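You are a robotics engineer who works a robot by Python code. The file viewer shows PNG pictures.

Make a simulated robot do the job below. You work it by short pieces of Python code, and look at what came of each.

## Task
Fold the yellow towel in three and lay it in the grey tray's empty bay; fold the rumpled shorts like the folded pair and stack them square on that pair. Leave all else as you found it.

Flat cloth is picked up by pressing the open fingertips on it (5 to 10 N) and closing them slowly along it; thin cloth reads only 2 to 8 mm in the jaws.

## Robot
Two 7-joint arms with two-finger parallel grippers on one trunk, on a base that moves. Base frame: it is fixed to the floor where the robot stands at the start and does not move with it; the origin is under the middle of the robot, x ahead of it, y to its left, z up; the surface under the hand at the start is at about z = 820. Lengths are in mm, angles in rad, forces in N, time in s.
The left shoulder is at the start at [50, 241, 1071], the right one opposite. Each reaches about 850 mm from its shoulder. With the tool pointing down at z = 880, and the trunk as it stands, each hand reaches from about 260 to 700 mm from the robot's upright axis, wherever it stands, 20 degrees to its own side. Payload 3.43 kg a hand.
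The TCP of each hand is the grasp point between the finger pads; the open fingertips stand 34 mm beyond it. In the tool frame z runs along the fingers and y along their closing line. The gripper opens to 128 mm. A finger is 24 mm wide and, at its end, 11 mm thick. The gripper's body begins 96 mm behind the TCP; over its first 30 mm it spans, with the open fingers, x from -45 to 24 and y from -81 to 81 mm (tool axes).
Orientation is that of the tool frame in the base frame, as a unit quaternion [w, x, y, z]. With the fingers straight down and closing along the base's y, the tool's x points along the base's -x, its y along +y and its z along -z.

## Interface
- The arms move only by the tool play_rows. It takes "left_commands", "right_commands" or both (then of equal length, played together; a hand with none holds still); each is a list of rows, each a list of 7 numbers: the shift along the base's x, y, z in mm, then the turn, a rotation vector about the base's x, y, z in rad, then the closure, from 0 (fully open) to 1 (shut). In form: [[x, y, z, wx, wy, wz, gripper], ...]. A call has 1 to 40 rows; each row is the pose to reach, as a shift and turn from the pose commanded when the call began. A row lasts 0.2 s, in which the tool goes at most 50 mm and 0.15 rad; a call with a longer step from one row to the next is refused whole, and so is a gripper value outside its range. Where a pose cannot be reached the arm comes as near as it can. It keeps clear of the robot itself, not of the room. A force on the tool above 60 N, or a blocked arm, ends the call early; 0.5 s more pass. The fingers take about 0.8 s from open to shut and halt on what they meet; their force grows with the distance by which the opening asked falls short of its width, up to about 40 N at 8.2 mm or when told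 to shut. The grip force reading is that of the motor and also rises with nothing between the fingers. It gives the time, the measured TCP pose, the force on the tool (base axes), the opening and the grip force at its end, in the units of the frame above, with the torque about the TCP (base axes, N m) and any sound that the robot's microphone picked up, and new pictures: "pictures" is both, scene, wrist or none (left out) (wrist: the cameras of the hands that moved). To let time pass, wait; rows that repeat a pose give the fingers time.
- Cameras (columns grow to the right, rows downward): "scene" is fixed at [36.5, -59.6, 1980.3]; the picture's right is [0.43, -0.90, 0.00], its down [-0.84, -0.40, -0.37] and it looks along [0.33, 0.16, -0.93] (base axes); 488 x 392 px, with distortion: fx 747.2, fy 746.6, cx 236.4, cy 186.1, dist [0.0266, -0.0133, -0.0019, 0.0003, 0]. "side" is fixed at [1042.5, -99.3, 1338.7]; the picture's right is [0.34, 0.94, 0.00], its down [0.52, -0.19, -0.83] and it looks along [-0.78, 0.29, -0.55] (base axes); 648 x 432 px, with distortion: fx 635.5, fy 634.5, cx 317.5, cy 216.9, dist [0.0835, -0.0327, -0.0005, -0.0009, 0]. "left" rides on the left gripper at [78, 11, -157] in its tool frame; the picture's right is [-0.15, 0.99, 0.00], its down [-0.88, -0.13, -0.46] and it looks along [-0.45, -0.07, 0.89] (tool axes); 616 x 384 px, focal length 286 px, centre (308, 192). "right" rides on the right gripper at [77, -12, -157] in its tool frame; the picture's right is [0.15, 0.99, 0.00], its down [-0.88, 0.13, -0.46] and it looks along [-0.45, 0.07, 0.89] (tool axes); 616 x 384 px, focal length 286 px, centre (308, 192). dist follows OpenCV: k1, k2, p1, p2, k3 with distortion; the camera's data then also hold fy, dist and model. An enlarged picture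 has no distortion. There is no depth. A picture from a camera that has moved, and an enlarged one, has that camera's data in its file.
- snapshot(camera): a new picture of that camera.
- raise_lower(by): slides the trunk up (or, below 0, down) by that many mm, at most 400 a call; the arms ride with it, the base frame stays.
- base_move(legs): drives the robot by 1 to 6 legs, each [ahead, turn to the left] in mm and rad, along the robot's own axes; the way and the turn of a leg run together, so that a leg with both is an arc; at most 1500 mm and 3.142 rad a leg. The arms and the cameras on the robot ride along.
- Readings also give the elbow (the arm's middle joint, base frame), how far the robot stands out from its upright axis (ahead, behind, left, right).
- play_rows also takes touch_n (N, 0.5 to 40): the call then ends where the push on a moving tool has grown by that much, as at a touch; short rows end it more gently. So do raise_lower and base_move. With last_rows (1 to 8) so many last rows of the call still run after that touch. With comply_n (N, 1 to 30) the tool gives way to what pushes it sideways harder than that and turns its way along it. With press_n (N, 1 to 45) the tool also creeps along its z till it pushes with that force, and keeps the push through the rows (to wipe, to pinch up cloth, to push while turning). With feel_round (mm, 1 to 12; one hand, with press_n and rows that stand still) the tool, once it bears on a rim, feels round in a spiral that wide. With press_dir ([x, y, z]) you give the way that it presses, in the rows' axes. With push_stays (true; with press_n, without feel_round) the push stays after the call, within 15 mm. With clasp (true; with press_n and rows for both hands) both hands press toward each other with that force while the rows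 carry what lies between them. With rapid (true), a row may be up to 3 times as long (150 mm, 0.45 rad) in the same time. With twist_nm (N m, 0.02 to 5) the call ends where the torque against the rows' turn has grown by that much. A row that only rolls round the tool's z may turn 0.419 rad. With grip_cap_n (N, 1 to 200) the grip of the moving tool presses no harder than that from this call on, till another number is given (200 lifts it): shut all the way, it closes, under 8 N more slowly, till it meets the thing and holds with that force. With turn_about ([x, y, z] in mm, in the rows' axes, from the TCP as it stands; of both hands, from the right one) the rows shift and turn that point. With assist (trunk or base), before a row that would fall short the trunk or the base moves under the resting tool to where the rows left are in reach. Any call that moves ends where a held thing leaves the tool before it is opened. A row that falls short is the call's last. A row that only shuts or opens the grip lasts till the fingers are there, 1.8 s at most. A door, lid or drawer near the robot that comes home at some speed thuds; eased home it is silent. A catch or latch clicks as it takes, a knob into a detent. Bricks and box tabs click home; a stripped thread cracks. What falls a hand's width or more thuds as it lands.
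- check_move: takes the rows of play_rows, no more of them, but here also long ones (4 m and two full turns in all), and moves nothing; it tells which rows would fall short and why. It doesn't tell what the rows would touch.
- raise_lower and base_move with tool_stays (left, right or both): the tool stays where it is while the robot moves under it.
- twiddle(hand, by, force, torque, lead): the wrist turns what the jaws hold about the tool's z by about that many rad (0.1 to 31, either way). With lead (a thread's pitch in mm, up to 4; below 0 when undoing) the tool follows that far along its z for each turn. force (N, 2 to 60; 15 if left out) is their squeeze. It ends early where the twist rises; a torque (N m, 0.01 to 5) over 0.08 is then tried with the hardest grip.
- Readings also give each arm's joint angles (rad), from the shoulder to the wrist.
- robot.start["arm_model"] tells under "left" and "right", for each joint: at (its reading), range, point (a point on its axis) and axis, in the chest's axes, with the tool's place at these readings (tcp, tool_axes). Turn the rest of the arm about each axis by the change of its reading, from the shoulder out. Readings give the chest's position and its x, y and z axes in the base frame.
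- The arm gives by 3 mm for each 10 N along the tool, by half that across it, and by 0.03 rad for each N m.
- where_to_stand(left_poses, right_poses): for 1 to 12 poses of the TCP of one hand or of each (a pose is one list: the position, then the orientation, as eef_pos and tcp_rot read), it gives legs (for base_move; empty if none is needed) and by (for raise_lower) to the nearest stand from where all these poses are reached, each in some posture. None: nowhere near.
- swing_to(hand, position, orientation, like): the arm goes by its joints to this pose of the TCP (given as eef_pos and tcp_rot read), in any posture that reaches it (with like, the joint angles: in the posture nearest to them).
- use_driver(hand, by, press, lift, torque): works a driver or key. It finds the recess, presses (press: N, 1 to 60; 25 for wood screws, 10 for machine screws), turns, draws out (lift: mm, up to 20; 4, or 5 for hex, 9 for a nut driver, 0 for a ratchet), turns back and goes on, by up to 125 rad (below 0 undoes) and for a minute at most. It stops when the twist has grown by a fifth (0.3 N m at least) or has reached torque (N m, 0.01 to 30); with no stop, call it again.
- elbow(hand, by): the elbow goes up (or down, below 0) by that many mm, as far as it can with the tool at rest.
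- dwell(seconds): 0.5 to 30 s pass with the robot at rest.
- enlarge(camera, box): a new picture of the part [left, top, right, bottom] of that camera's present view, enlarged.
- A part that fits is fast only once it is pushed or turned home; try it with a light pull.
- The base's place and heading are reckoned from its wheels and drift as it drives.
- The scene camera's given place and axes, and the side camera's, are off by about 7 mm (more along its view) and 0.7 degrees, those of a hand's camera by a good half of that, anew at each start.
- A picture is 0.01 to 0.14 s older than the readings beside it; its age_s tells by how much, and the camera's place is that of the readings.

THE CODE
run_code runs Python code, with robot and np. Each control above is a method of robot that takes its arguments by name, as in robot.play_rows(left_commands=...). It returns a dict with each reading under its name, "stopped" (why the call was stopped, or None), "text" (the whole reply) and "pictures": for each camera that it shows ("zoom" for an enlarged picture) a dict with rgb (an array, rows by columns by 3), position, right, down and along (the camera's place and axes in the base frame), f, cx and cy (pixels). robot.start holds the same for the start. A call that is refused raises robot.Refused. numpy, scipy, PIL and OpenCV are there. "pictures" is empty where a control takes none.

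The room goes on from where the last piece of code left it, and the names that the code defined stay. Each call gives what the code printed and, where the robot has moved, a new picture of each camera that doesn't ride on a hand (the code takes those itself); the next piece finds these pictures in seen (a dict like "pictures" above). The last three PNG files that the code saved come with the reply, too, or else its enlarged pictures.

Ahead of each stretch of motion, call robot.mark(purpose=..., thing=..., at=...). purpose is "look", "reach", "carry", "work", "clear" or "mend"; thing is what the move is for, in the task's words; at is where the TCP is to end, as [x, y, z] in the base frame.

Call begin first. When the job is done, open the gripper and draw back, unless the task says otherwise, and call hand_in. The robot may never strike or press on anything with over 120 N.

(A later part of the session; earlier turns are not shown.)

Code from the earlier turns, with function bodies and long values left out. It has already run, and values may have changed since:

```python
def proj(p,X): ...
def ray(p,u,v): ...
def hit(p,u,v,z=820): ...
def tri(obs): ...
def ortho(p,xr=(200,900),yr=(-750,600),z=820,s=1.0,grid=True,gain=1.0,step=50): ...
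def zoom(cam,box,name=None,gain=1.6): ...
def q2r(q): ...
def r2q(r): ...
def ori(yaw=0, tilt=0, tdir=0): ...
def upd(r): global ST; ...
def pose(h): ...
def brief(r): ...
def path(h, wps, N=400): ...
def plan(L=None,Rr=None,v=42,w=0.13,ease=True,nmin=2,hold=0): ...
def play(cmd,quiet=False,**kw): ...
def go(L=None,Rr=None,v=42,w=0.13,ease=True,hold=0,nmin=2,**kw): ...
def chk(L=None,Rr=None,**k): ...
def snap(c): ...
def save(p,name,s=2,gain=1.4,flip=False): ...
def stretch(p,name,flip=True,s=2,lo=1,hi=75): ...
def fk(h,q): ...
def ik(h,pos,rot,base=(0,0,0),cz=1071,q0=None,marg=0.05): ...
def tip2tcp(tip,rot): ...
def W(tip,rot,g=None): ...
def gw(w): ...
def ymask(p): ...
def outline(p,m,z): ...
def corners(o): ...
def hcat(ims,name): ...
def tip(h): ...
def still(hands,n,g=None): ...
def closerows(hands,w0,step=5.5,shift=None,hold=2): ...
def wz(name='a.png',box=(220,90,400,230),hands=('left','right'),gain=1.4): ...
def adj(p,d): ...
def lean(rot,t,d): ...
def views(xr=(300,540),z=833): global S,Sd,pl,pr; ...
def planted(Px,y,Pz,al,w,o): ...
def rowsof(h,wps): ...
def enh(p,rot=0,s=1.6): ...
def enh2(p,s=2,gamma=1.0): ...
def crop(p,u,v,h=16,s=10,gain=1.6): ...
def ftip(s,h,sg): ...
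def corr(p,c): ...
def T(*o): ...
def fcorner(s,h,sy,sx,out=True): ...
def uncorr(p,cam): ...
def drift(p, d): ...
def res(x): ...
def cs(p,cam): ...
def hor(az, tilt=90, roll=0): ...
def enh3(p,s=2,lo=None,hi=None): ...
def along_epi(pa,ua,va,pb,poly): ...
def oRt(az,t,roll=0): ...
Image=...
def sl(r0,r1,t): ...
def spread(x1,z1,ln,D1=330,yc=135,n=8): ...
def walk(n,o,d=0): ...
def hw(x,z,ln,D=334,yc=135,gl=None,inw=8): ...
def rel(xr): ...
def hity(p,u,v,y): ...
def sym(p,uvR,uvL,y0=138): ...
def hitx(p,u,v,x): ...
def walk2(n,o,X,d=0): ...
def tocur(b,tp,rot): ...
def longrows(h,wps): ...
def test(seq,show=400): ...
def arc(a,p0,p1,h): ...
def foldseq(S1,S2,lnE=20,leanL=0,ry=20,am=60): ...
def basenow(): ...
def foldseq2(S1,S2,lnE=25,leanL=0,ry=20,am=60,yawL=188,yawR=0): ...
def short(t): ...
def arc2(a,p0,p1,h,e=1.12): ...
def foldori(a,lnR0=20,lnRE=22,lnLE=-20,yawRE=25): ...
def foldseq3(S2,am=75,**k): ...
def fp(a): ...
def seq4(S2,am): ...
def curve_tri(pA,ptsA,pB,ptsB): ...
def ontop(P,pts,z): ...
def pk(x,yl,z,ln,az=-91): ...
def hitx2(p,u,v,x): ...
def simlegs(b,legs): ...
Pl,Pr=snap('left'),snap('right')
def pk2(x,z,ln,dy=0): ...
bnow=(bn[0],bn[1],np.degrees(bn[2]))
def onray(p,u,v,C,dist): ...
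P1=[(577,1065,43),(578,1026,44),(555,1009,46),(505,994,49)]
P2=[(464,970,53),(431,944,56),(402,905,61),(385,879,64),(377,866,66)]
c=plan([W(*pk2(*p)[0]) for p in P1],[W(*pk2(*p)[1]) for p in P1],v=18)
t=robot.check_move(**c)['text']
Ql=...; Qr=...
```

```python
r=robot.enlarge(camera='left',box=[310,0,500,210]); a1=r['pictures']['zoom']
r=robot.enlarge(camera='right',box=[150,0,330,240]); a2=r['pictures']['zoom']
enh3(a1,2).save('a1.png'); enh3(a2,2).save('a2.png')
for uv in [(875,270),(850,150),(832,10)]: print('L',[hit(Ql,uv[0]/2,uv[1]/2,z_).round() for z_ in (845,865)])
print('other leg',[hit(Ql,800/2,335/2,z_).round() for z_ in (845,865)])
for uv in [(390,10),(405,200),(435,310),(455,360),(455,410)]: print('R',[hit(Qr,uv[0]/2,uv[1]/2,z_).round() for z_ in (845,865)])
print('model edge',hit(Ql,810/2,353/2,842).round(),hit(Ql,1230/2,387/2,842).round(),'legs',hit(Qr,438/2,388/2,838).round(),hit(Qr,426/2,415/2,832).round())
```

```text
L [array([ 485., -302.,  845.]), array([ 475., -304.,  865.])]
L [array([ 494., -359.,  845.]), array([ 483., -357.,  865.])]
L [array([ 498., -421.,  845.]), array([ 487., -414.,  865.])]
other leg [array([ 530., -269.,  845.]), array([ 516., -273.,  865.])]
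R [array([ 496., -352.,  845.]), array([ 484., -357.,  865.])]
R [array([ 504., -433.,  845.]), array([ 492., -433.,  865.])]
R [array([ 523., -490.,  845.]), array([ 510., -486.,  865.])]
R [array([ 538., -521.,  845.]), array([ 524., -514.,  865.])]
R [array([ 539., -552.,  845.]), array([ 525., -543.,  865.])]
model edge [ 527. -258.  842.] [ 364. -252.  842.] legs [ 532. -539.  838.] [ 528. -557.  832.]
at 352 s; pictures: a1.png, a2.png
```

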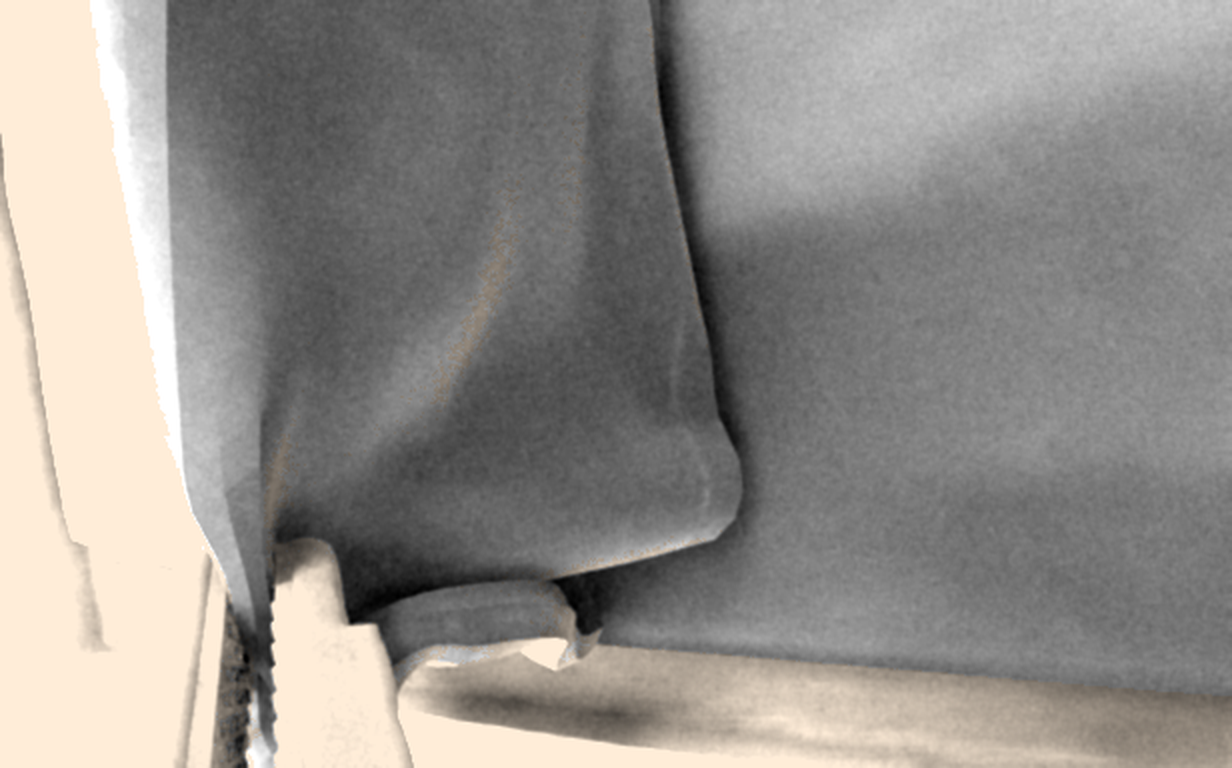

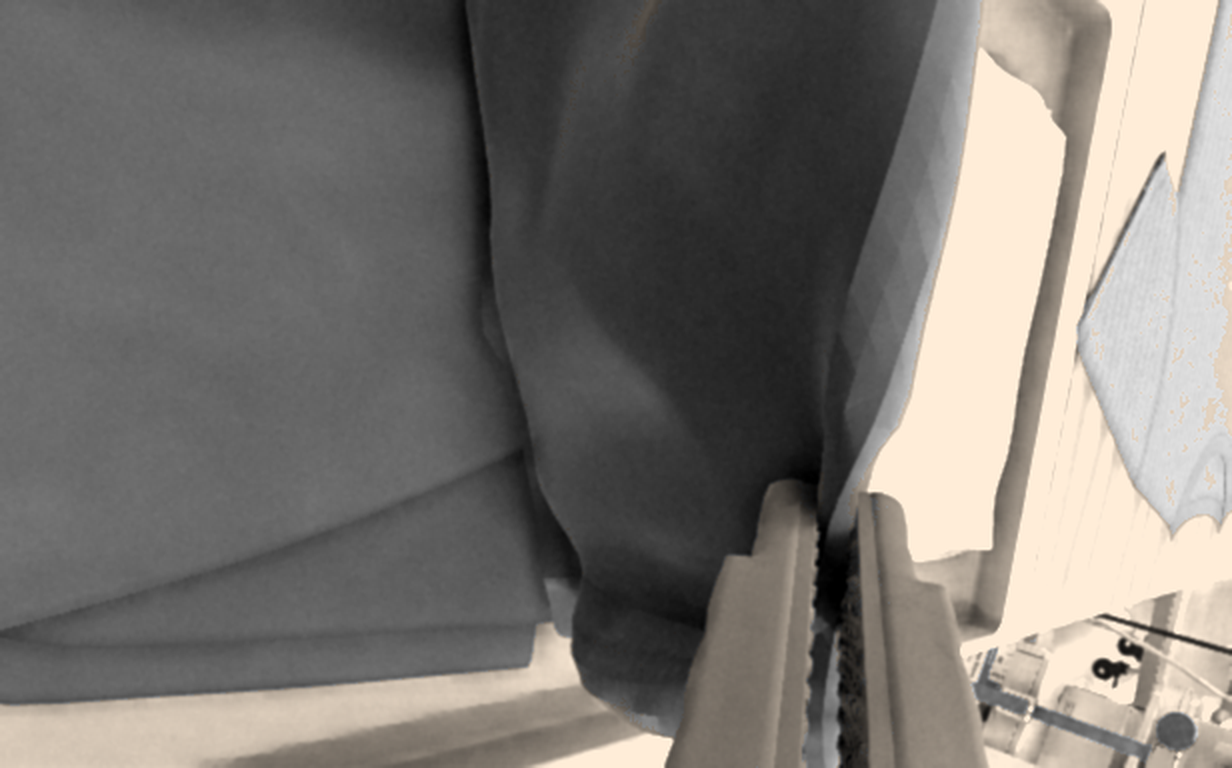

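```python
P3=[(535,1003,49),(562,1000,49),(564,983,49),(540,977,50),(500,970,52),(463,957,54)]
c=plan([W(*pk2(*p)[0]) for p in P3],[W(*pk2(*p)[1]) for p in P3],v=15)
t=robot.check_move(**c)['text']; print(len(c['left_commands']),t[:300])
if t.startswith('every'):
    robot.mark(purpose='mend',thing='folded shorts (hem touched down short)',at=[436,-294,977])
    r=play(c,pictures='wrist'); Ql,Qr=r['pictures']['left'],r['pictures']['right']
    enh3(Ql,2).save('l.png'); enh3(Qr,2).save('r.png')
```

```text
14 every row is in reach
t 355.2 stopped None
  left [436.9, -293.1, 976.3] [0.245, -0.58, 0.672, -0.39] F [-0.3, 0.4, 1.4] w 6.8 g 35.1 el [402.0, 8.0, 1205.0]
  right [428.9, -473.5, 976.4] [0.26, 0.604, 0.65, 0.382] F [3.0, 1.2, 0.3] w 6.8 g 34.6 el [42.0, -738.0, 1156.0]
  base [-40.6, -209.9, -0.365] chest [-39.0, -209.5, 1171.6] out [570.0, 280.0, 420.0, 530.0]
at 355 s; pictures: scene, side, l.png, r.png
```

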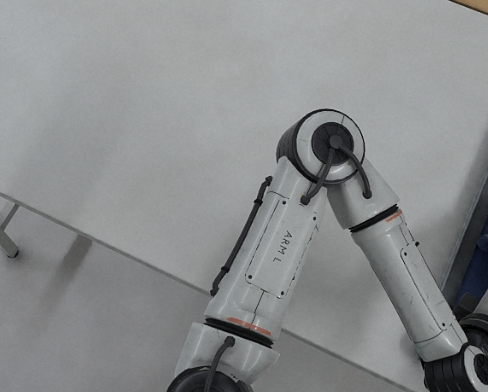

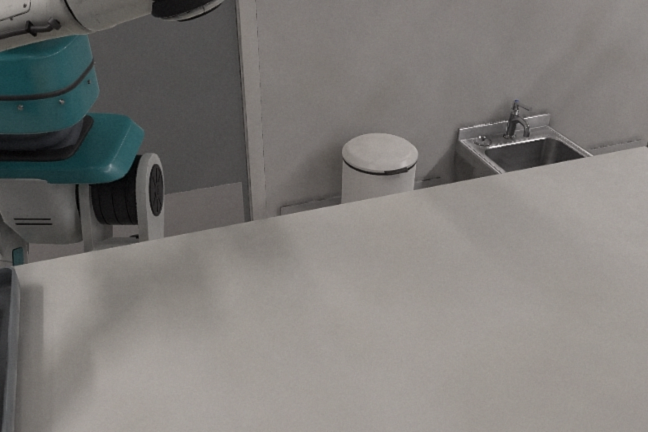

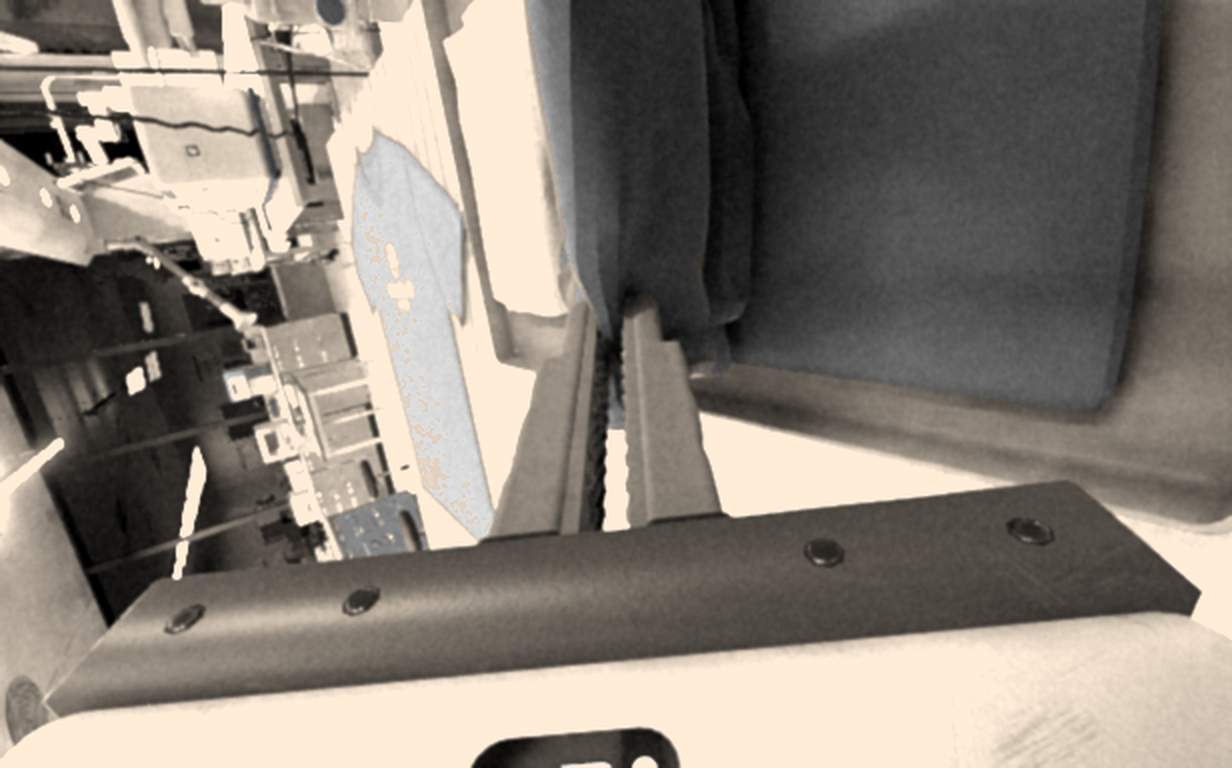

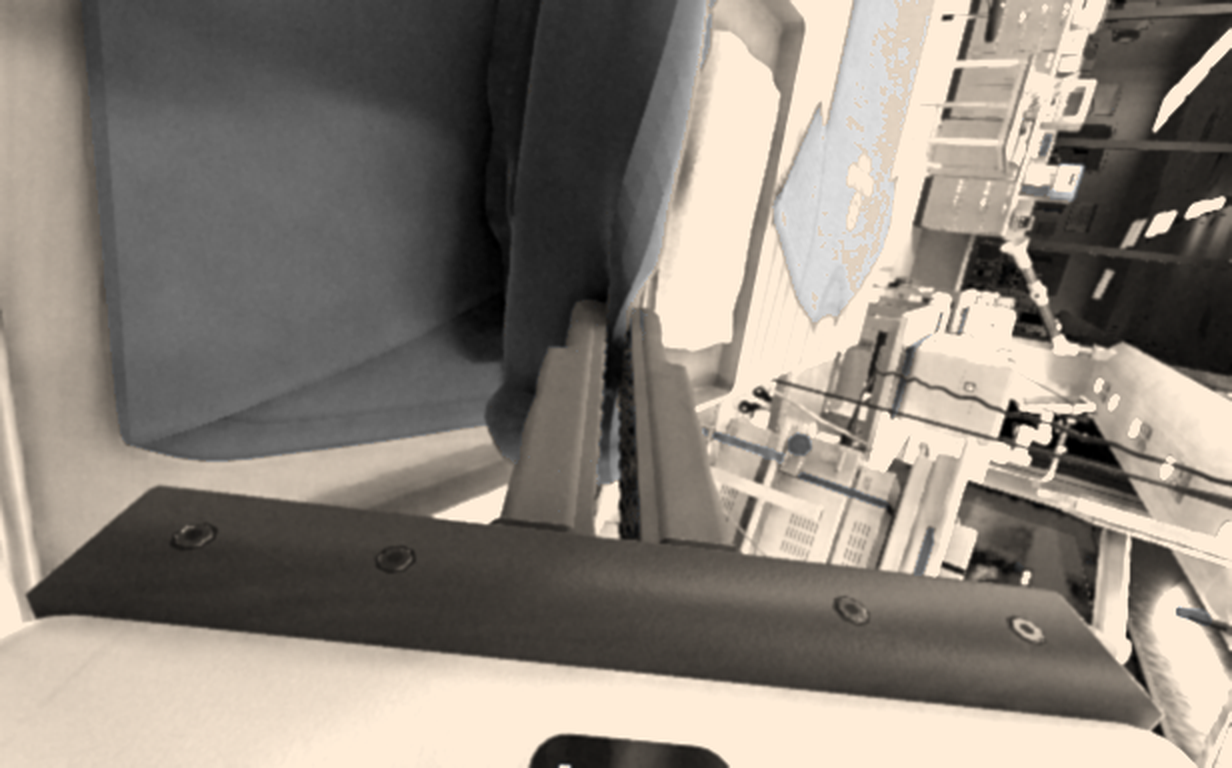

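```python
for uv in [(745,305),(752,150),(738,10),(708,150),(730,360)]: print('L',[hit(Ql,uv[0]/2,uv[1]/2,z_).round() for z_ in (844,865)])
for uv in [(495,10),(487,190),(505,260),(470,345),(487,410)]: print('R',[hit(Qr,uv[0]/2,uv[1]/2,z_).round() for z_ in (844,865)])
print('model',hit(Ql,1100/2,408/2,838).round(),hit(Ql,1160/2,5/2,836).round(),hit(Qr,85/2,5/2,836).round(),hit(Qr,125/2,440/2,836).round(),hit(Ql,740/2,363/2,840).round())
print('corner tri',tri([(Ql,1102/2,405/2),(Pl,785/2,393/2)]))
r=robot.enlarge(camera='left',box=[310,0,430,200]); a1=r['pictures']['zoom']
r=robot.enlarge(camera='right',box=[200,0,320,240]); a2=r['pictures']['zoom']
hcat([enh3(a1,2).crop((300,0,950,768)),enh3(a2,2).crop((300,0,950,768))],'h.png')
```

```text
L [array([ 508., -291.,  844.]), array([ 487., -295.,  865.])]
L [array([ 492., -366.,  844.]), array([ 473., -362.,  865.])]
L [array([ 491., -426.,  844.]), array([ 472., -417.,  865.])]
L [array([ 521., -372.,  844.]), array([ 499., -368.,  865.])]
L [array([ 524., -260.,  844.]), array([ 502., -267.,  865.])]
R [array([ 495., -344.,  844.]), array([ 476., -352.,  865.])]
R [array([ 497., -422.,  844.]), array([ 477., -423.,  865.])]
R [array([ 513., -457.,  844.]), array([ 491., -454.,  865.])]
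R [array([ 491., -501.,  844.]), array([ 472., -494.,  865.])]
R [array([ 506., -541.,  844.]), array([ 486., -530.,  865.])]
model [ 359. -252.  838.] [ 348. -370.  836.] [ 350. -388.  836.] [ 347. -519.  836.] [ 520. -258.  840.]
corner tri (array([ 358.84034032, -253.59207673,  836.73229072]), [0.4, 0.4])
at 355 s; pictures: h.png
```

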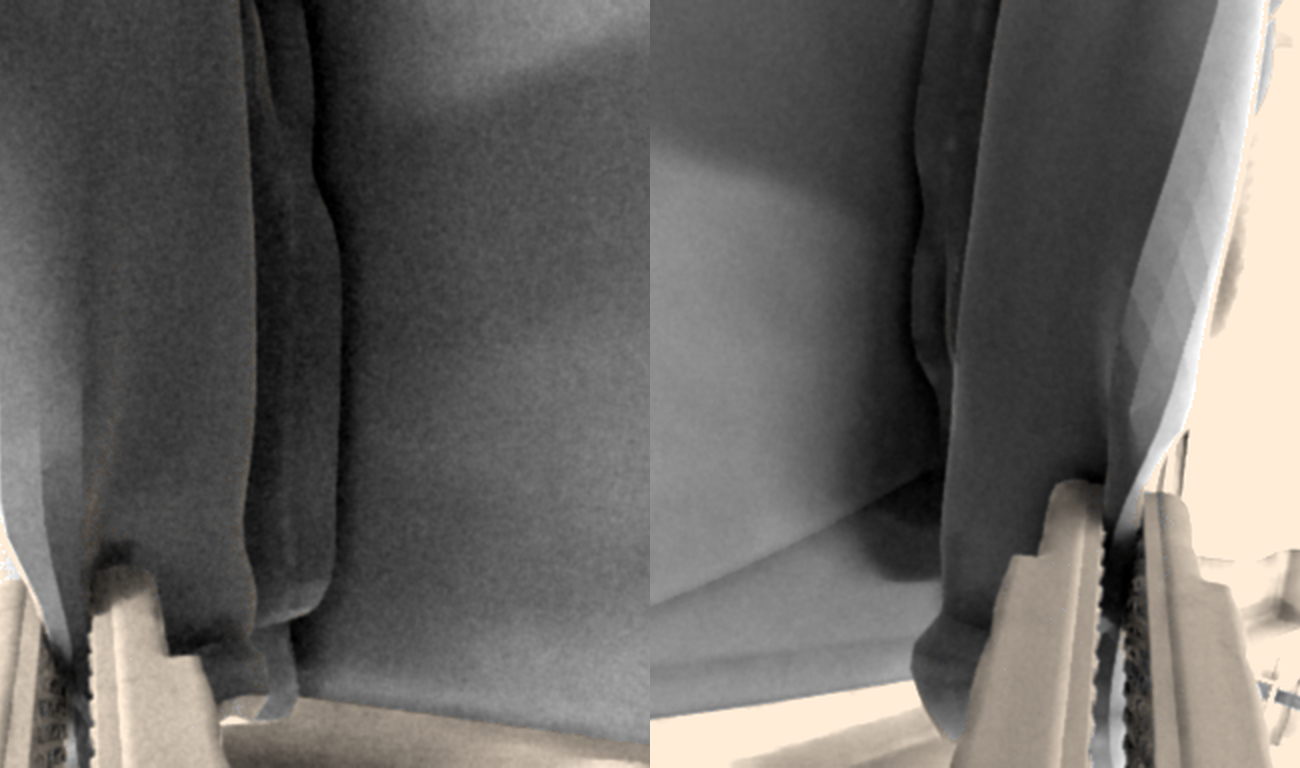

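```python
for xo,lo in [(650,48),(645,52),(635,52)]:
    P4=[(492,1010,52),(540,1078,50),(600,1104,lo),(xo,1090,lo),(xo-4,1045,lo),(xo-20,1008,lo),(590,994,50),(545,985,51),(500,975,52),(468,962,54)]
    c=plan([W(*pk2(*p)[0]) for p in P4],[W(*pk2(*p)[1]) for p in P4],v=22)
    t=robot.check_move(**c)['text']; print(xo,lo,len(c['left_commands']),t[:300])
    if t.startswith('every'): break
if t.startswith('every'):
    robot.mark(purpose='mend',thing='folded shorts (hem tucked under)',at=[441,-294,982])
    r=play(c,pictures='wrist'); Ql,Qr=r['pictures']['left'],r['pictures']['right']
    hcat([enh3(Ql,1.5),enh3(Qr,1.5)],'h0.png')
    r=robot.enlarge(camera='left',box=[290,0,430,200]); a1=r['pictures']['zoom']
    r=robot.enlarge(camera='right',box=[200,0,330,240]); a2=r['pictures']['zoom']
    hcat([enh3(a1,2).crop((250,0,1000,768)),enh3(a2,2).crop((250,0,1000,768))],'h.png')
```

```text
650 48 26 every row is in reach
t 361.1 stopped None
  left [441.2, -293.7, 981.8] [0.243, -0.578, 0.672, -0.394] F [-0.3, 1.3, -0.2] w 6.8 g 34.4 el [403.0, 16.0, 1195.0]
  right [434.1, -474.7, 980.9] [0.261, 0.603, 0.647, 0.387] F [3.3, 2.5, -0.3] w 6.8 g 34.3 el [44.0, -738.0, 1159.0]
  base [-40.6, -209.9, -0.365] chest [-39.0, -209.7, 1171.4] out [570.0, 280.0, 430.0, 530.0]
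at 362 s; pictures: scene, side, h0.png, h.png
```

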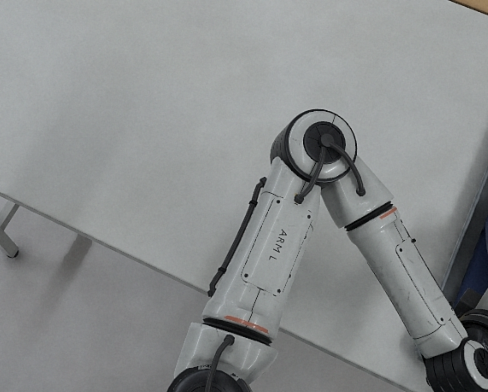

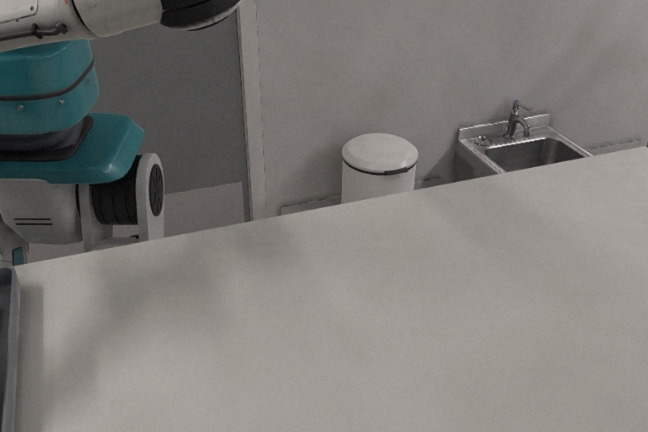

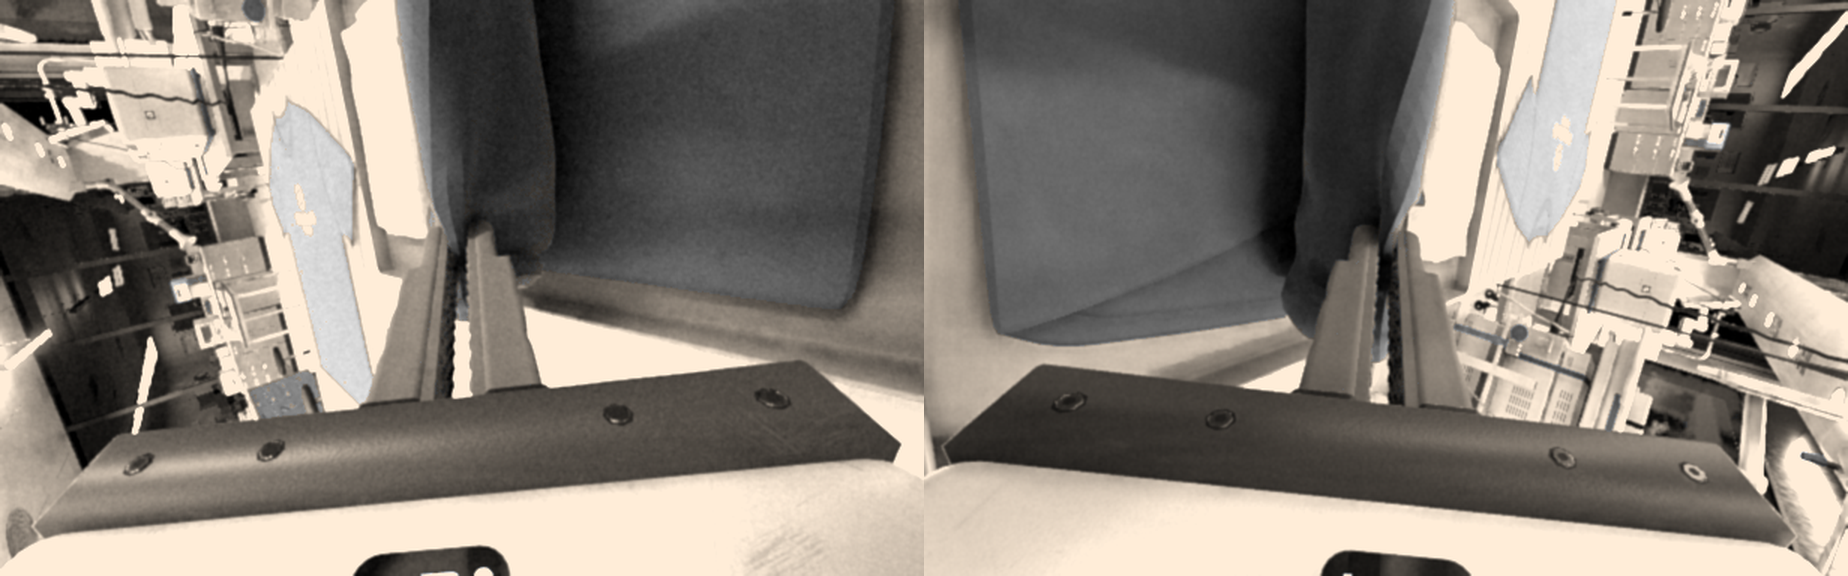

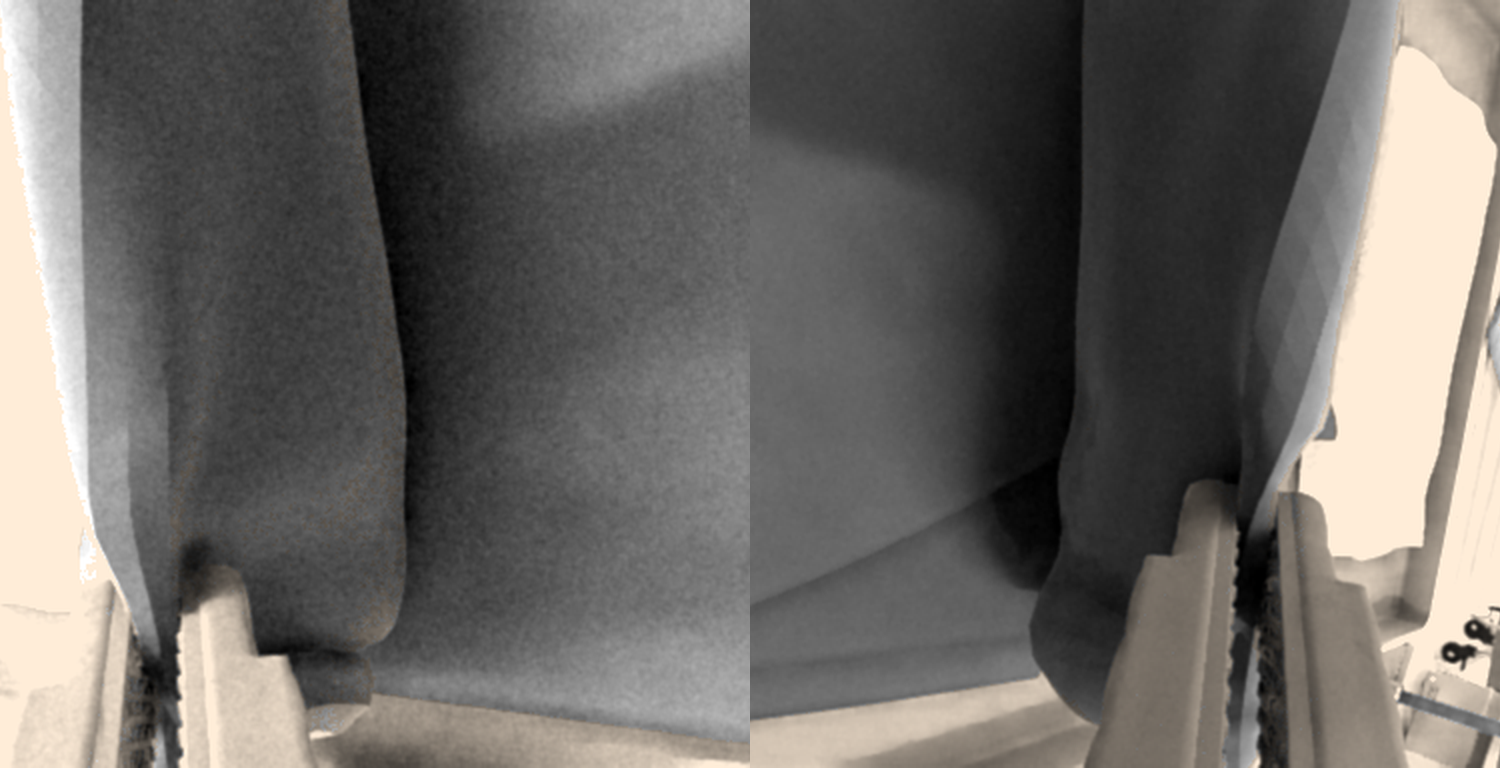

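```python
print('model',hit(Ql,849/1.5,305/1.5,837).round(),hit(Qr,(998-924)/1.5,331/1.5,836).round())
AZ=-91.8
P5=[(434,940,57),(404,904,61),(387,880,64),(379,866,66)]
c=plan([W(*pk2(*p)[0]) for p in P5],[W(*pk2(*p)[1]) for p in P5],v=15)
t=robot.check_move(**c)['text']; print(len(c['left_commands']),t[:300])
if t.startswith('every'):
    robot.mark(purpose='carry',thing='folded shorts',at=[349,-291,880])
    r=play(c,pictures='wrist'); Ql,Qr=r['pictures']['left'],r['pictures']['right']
    enh3(Ql,2).save('l.png'); enh3(Qr,2).save('r.png')
    r=robot.enlarge(camera='scene',box=[400,180,488,392]); save(r['pictures']['zoom'],'z1.png',s=2,gain=2)
    print(tip('left'),tip('right'))
```

```text
model [ 357. -253.  837.] [ 347. -520.  836.]
11 every row is in reach
t 364.4 stopped None
  left [348.8, -289.8, 879.2] [0.316, -0.54, 0.639, -0.448] F [0.1, 3.9, 3.0] w 6.8 g 34.2 el [352.0, -174.0, 1177.0]
  right [343.4, -470.2, 880.5] [0.327, 0.558, 0.623, 0.44] F [3.2, 2.0, 2.1] w 6.8 g 33.8 el [-149.0, -598.0, 906.0]
  base [-40.6, -210.0, -0.365] chest [-38.9, -209.6, 1171.3] out [490.0, 280.0, 300.0, 470.0]
[ 378.96688173 -297.65919573  865.62825401] [ 373.94771595 -463.96766511  866.93552242]
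at 365 s; pictures: scene, side, l.png, r.png, z1.png
```

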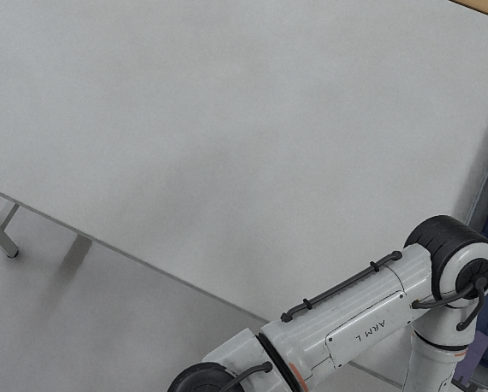

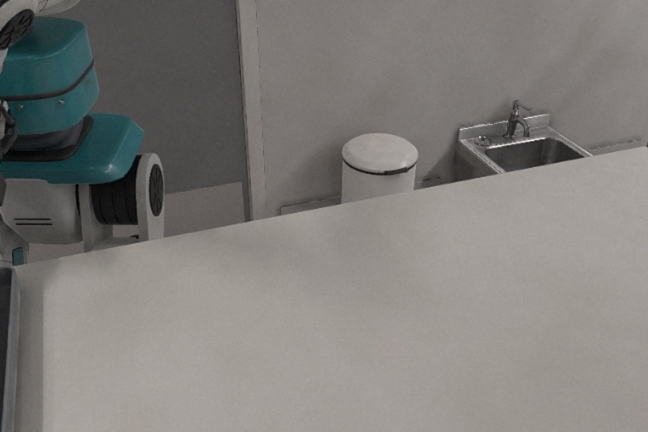

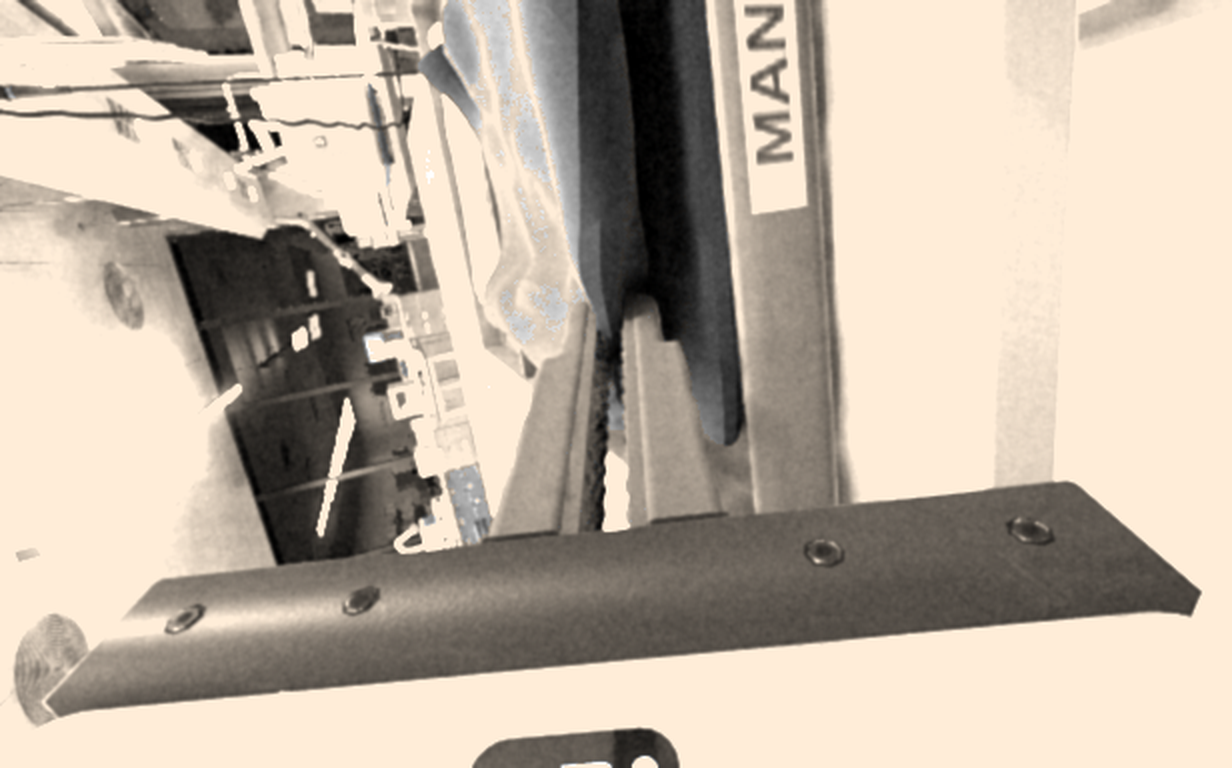

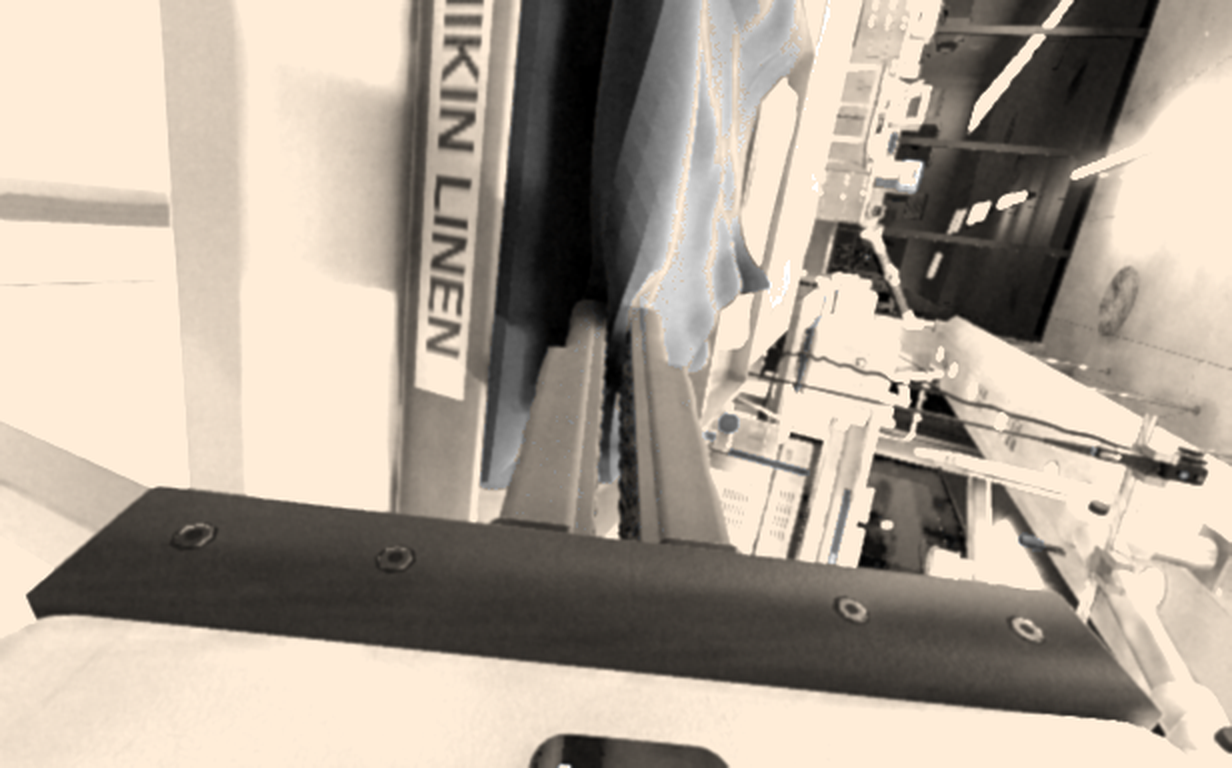

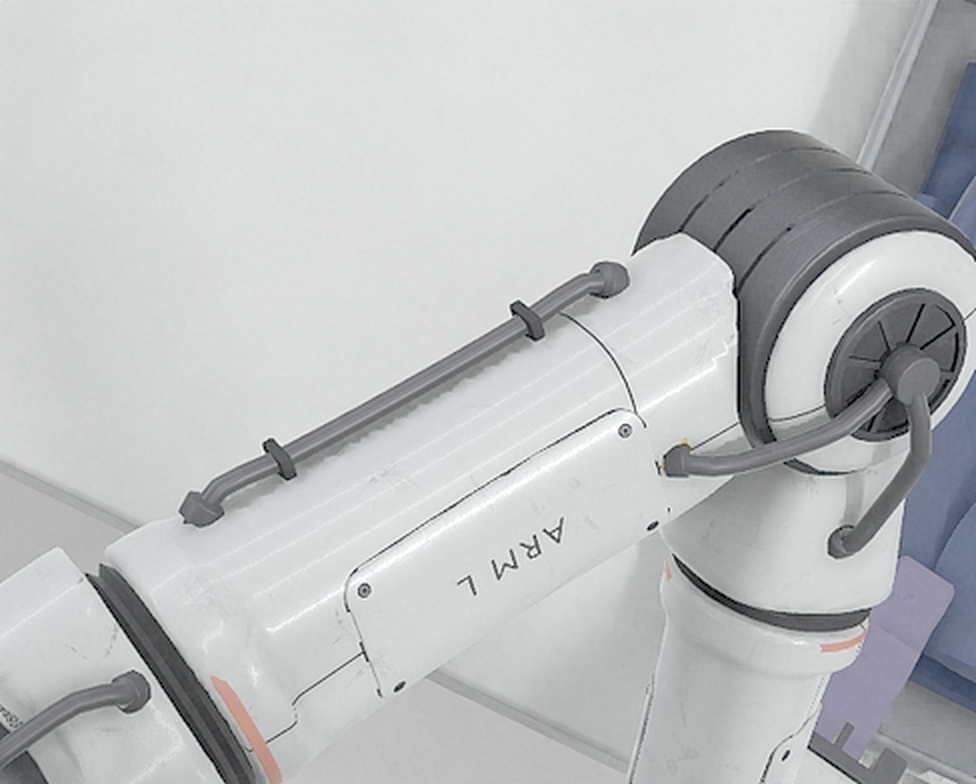

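```python
tL=tip('left'); tR=tip('right'); rl2=pose('left')[1]; rr2=pose('right')[1]
nL=-rl2.as_matrix()[:,1]; nL*=np.sign(nL[2]); nR=rr2.as_matrix()[:,1]; nR=nR*np.sign(nR[2])
zb=np.array([-np.cos(np.radians(20)),0.03,np.sin(np.radians(20))])
g=gw(34)
oVL=lean(ori(88),15,0); oVR=lean(ori(-92),15,0)
c=plan([W(tL+nL*10+zb*20,rl2,g),W(tL+nL*10+zb*50+[0,0,3],rl2,g),W(tL+zb*58+[0,5,70],sl(rl2,oVL,.2),g),W((400,-265,1020),sl(rl2,oVL,.65),gw(60)),W((480,-250,1050),oVL,gw(60))],
       [W(tR+nR*10+zb*20,rr2,g),W(tR+nR*10+zb*50+[0,0,3],rr2,g),W(tR+zb*58+[0,-5,70],sl(rr2,oVR,.2),g),W((400,-520,1020),sl(rr2,oVR,.65),gw(60)),W((470,-545,1050),oVR,gw(60))],v=24)
for k,n_ in (('left_commands',nL),('right_commands',nR)):
    rows=c[k]
    rows=[row for row in rows if np.linalg.norm(row[:3])>14]
    for row in rows: row[6]=min(row[6],g)
    c[k]=[list(n_*4)+[0,0,0,gw(18)],list(n_*8)+[0,0,0,gw(28)],list(n_*10)+[0,0,0,g],list(n_*10+zb*4)+[0,0,0,g]]+rows
    c[k]=[[float(v) for v in row] for row in c[k]]
print(len(c['left_commands']),len(c['right_commands'])); print(np.round(c['left_commands'][:10],2))
t=robot.check_move(**c)['text']; print(t[:700])
```

```text
19 19
[[  1.63  -0.06   3.65   0.     0.     0.     0.86]
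 [  3.25  -0.13   7.31   0.     0.     0.     0.78]
 [  4.07  -0.16   9.13   0.     0.     0.     0.73]
 [  0.31  -0.04  10.5    0.     0.     0.     0.73]
 [-17.01   0.51  17.37   0.     0.     0.     0.73]
 [-41.2    1.2   27.15   0.     0.     0.     0.73]
 [-47.43   2.22  46.31   0.01   0.05   0.01   0.73]
 [-50.83   3.64  73.89   0.03   0.12   0.02   0.73]
 [-51.77   5.52  97.19   0.04   0.18   0.03   0.73]
 [-45.36   8.67 114.64   0.06   0.26   0.04   0.69]]
left hand would fall short: row 5, 6, 7, 8, 9, 10, 11, 12 (row 5: the arm would meet the robot's body; short by 14.0 mm and 0.0 rad; another posture of the arm reaches the last pose; with assist the robot looks for a place from which the rows are in reach)
right hand would fall short: row 8, 9, 10, 11, 12 (row 8: joint 4 at its end (1 is at the shoulder); short by 30.0 mm and 0.07 rad; another posture of the arm reaches the last pose; with assist the robot looks for a place from which the rows are in reach)
at 365 s; pictures: scene, side
```

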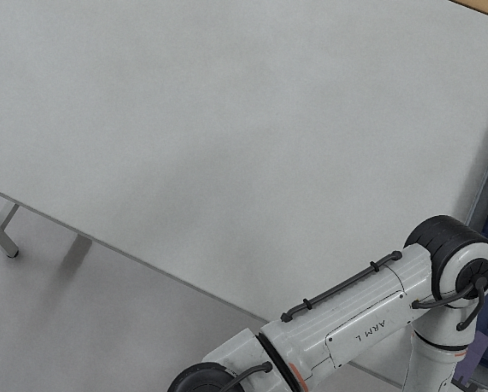

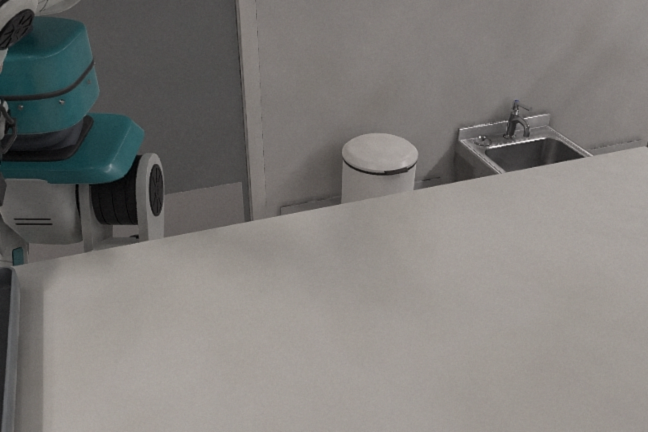

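```python
def wd(dx,z,ln,n_,side):
    a,b=pk2(379+dx,z,ln); p,o=(a if side=='l' else b); return p+[0,0,0],o
def build(prof):
    Lw=[W(*wd(dx,z,ln,nL,'l'),g) for dx,z,ln in prof]+[W((430,-270,1010),sl(rl2,oVL,.8),gw(60)),W((480,-250,1050),oVL,gw(60))]
    Rw=[W(*wd(dx,z,ln,nR,'r'),g) for dx,z,ln in prof]+[W((430,-515,1010),sl(rr2,oVR,.8),gw(60)),W((470,-545,1050),oVR,gw(60))]
    c=plan(Lw,Rw,v=22,w=0.1)
    idx=[i for i,row in enumerate(c['left_commands']) if np.linalg.norm(row[:3])>13]
    for k,n_ in (('left_commands',nL),('right_commands',nR)):
        rows=[c[k][i] for i in idx]
        for row in rows: row[6]=min(row[6],g)
        c[k]=[list(n_*4)+[0,0,0,gw(18)],list(n_*8)+[0,0,0,gw(28)],list(n_*10)+[0,0,0,g],list(n_*10)+[0,0,0,g]]+rows
        c[k]=[[float(v) for v in row] for row in c[k]]
    return c
for prof in ([(-10,877,61),(-28,879,53),(-44,886,46),(-46,930,36)],[(-8,877,59),(-26,879,50),(-42,886,42),(-40,930,30)]):
    c=build(prof); t=robot.check_move(**c)['text']; print(len(c['left_commands']),t[:600])
    if t.startswith('every'): break
print(np.round(c['left_commands'][:11],2))
```

```text
21 every row is in reach
[[  1.63  -0.06   3.65   0.     0.     0.     0.86]
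 [  3.25  -0.13   7.31   0.     0.     0.     0.78]
 [  4.07  -0.16   9.13   0.     0.     0.     0.73]
 [  4.07  -0.16   9.13   0.     0.     0.     0.73]
 [ -9.52   0.1   14.46  -0.     0.1   -0.     0.73]
 [-20.29   0.44  18.26  -0.     0.19  -0.     0.73]
 [-32.7    0.84  24.08   0.     0.29  -0.     0.73]
 [-37.39   0.99  35.71   0.01   0.38  -0.     0.73]
 [-36.45   0.94  58.98   0.01   0.46  -0.     0.73]
 [-34.79   0.93  80.     0.01   0.53  -0.     0.73]
 [-28.54   1.83  95.01   0.03   0.55   0.02   0.7 ]]
at 365 s; pictures: scene, side
```

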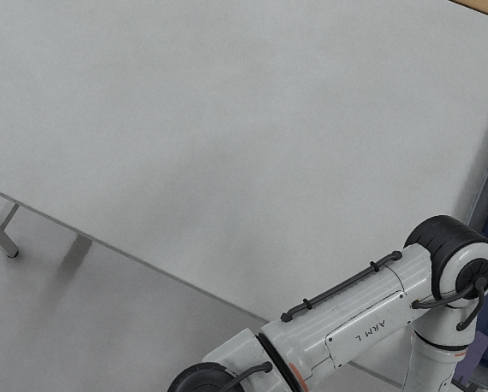

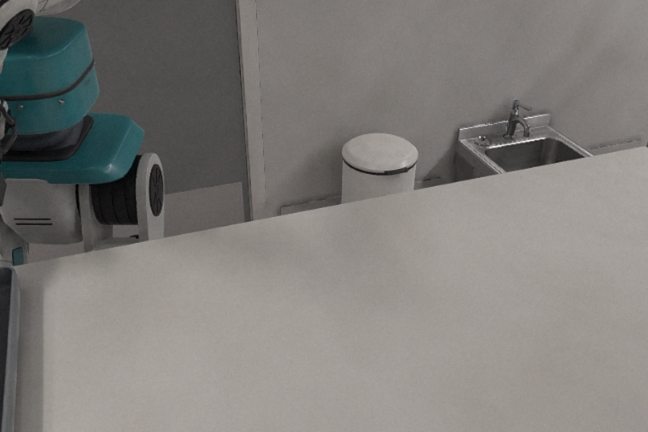

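```python
robot.mark(purpose='clear',thing='folded shorts',at=[471,-250,1083])
r=play(c,pictures='wrist'); Vl,Vr=r['pictures']['left'],r['pictures']['right']
save(Vl,'l.png',s=2,gain=1.5); save(Vr,'r.png',s=2,gain=1.5)
im=ortho(Vr,(280,950),(-640,-180),z=855,s=1.6,gain=1.6); a=(im if hasattr(im,'save') else Image.fromarray(im))
im=ortho(Vl,(280,950),(-640,-180),z=855,s=1.6,gain=1.6); b=(im if hasattr(im,'save') else Image.fromarray(im))
hcat([b,a],'o1.png')
```

```text
t 369.4 stopped None
  left [471.4, -249.4, 1083.6] [0.092, -0.687, 0.714, -0.094] F [-1.6, 1.0, 0.8] w 60.4 g 0.1 el [372.0, 50.0, 1299.0]
  right [461.1, -544.7, 1082.3] [0.094, 0.714, 0.687, 0.097] F [0.7, 0.5, -0.3] w 60.8 g 0.0 el [154.0, -659.0, 1176.0]
  base [-40.6, -210.0, -0.365] chest [-39.1, -209.5, 1171.0] out [640.0, 280.0, 450.0, 420.0]
at 369 s; pictures: scene, side, l.png, r.png, o1.png
```

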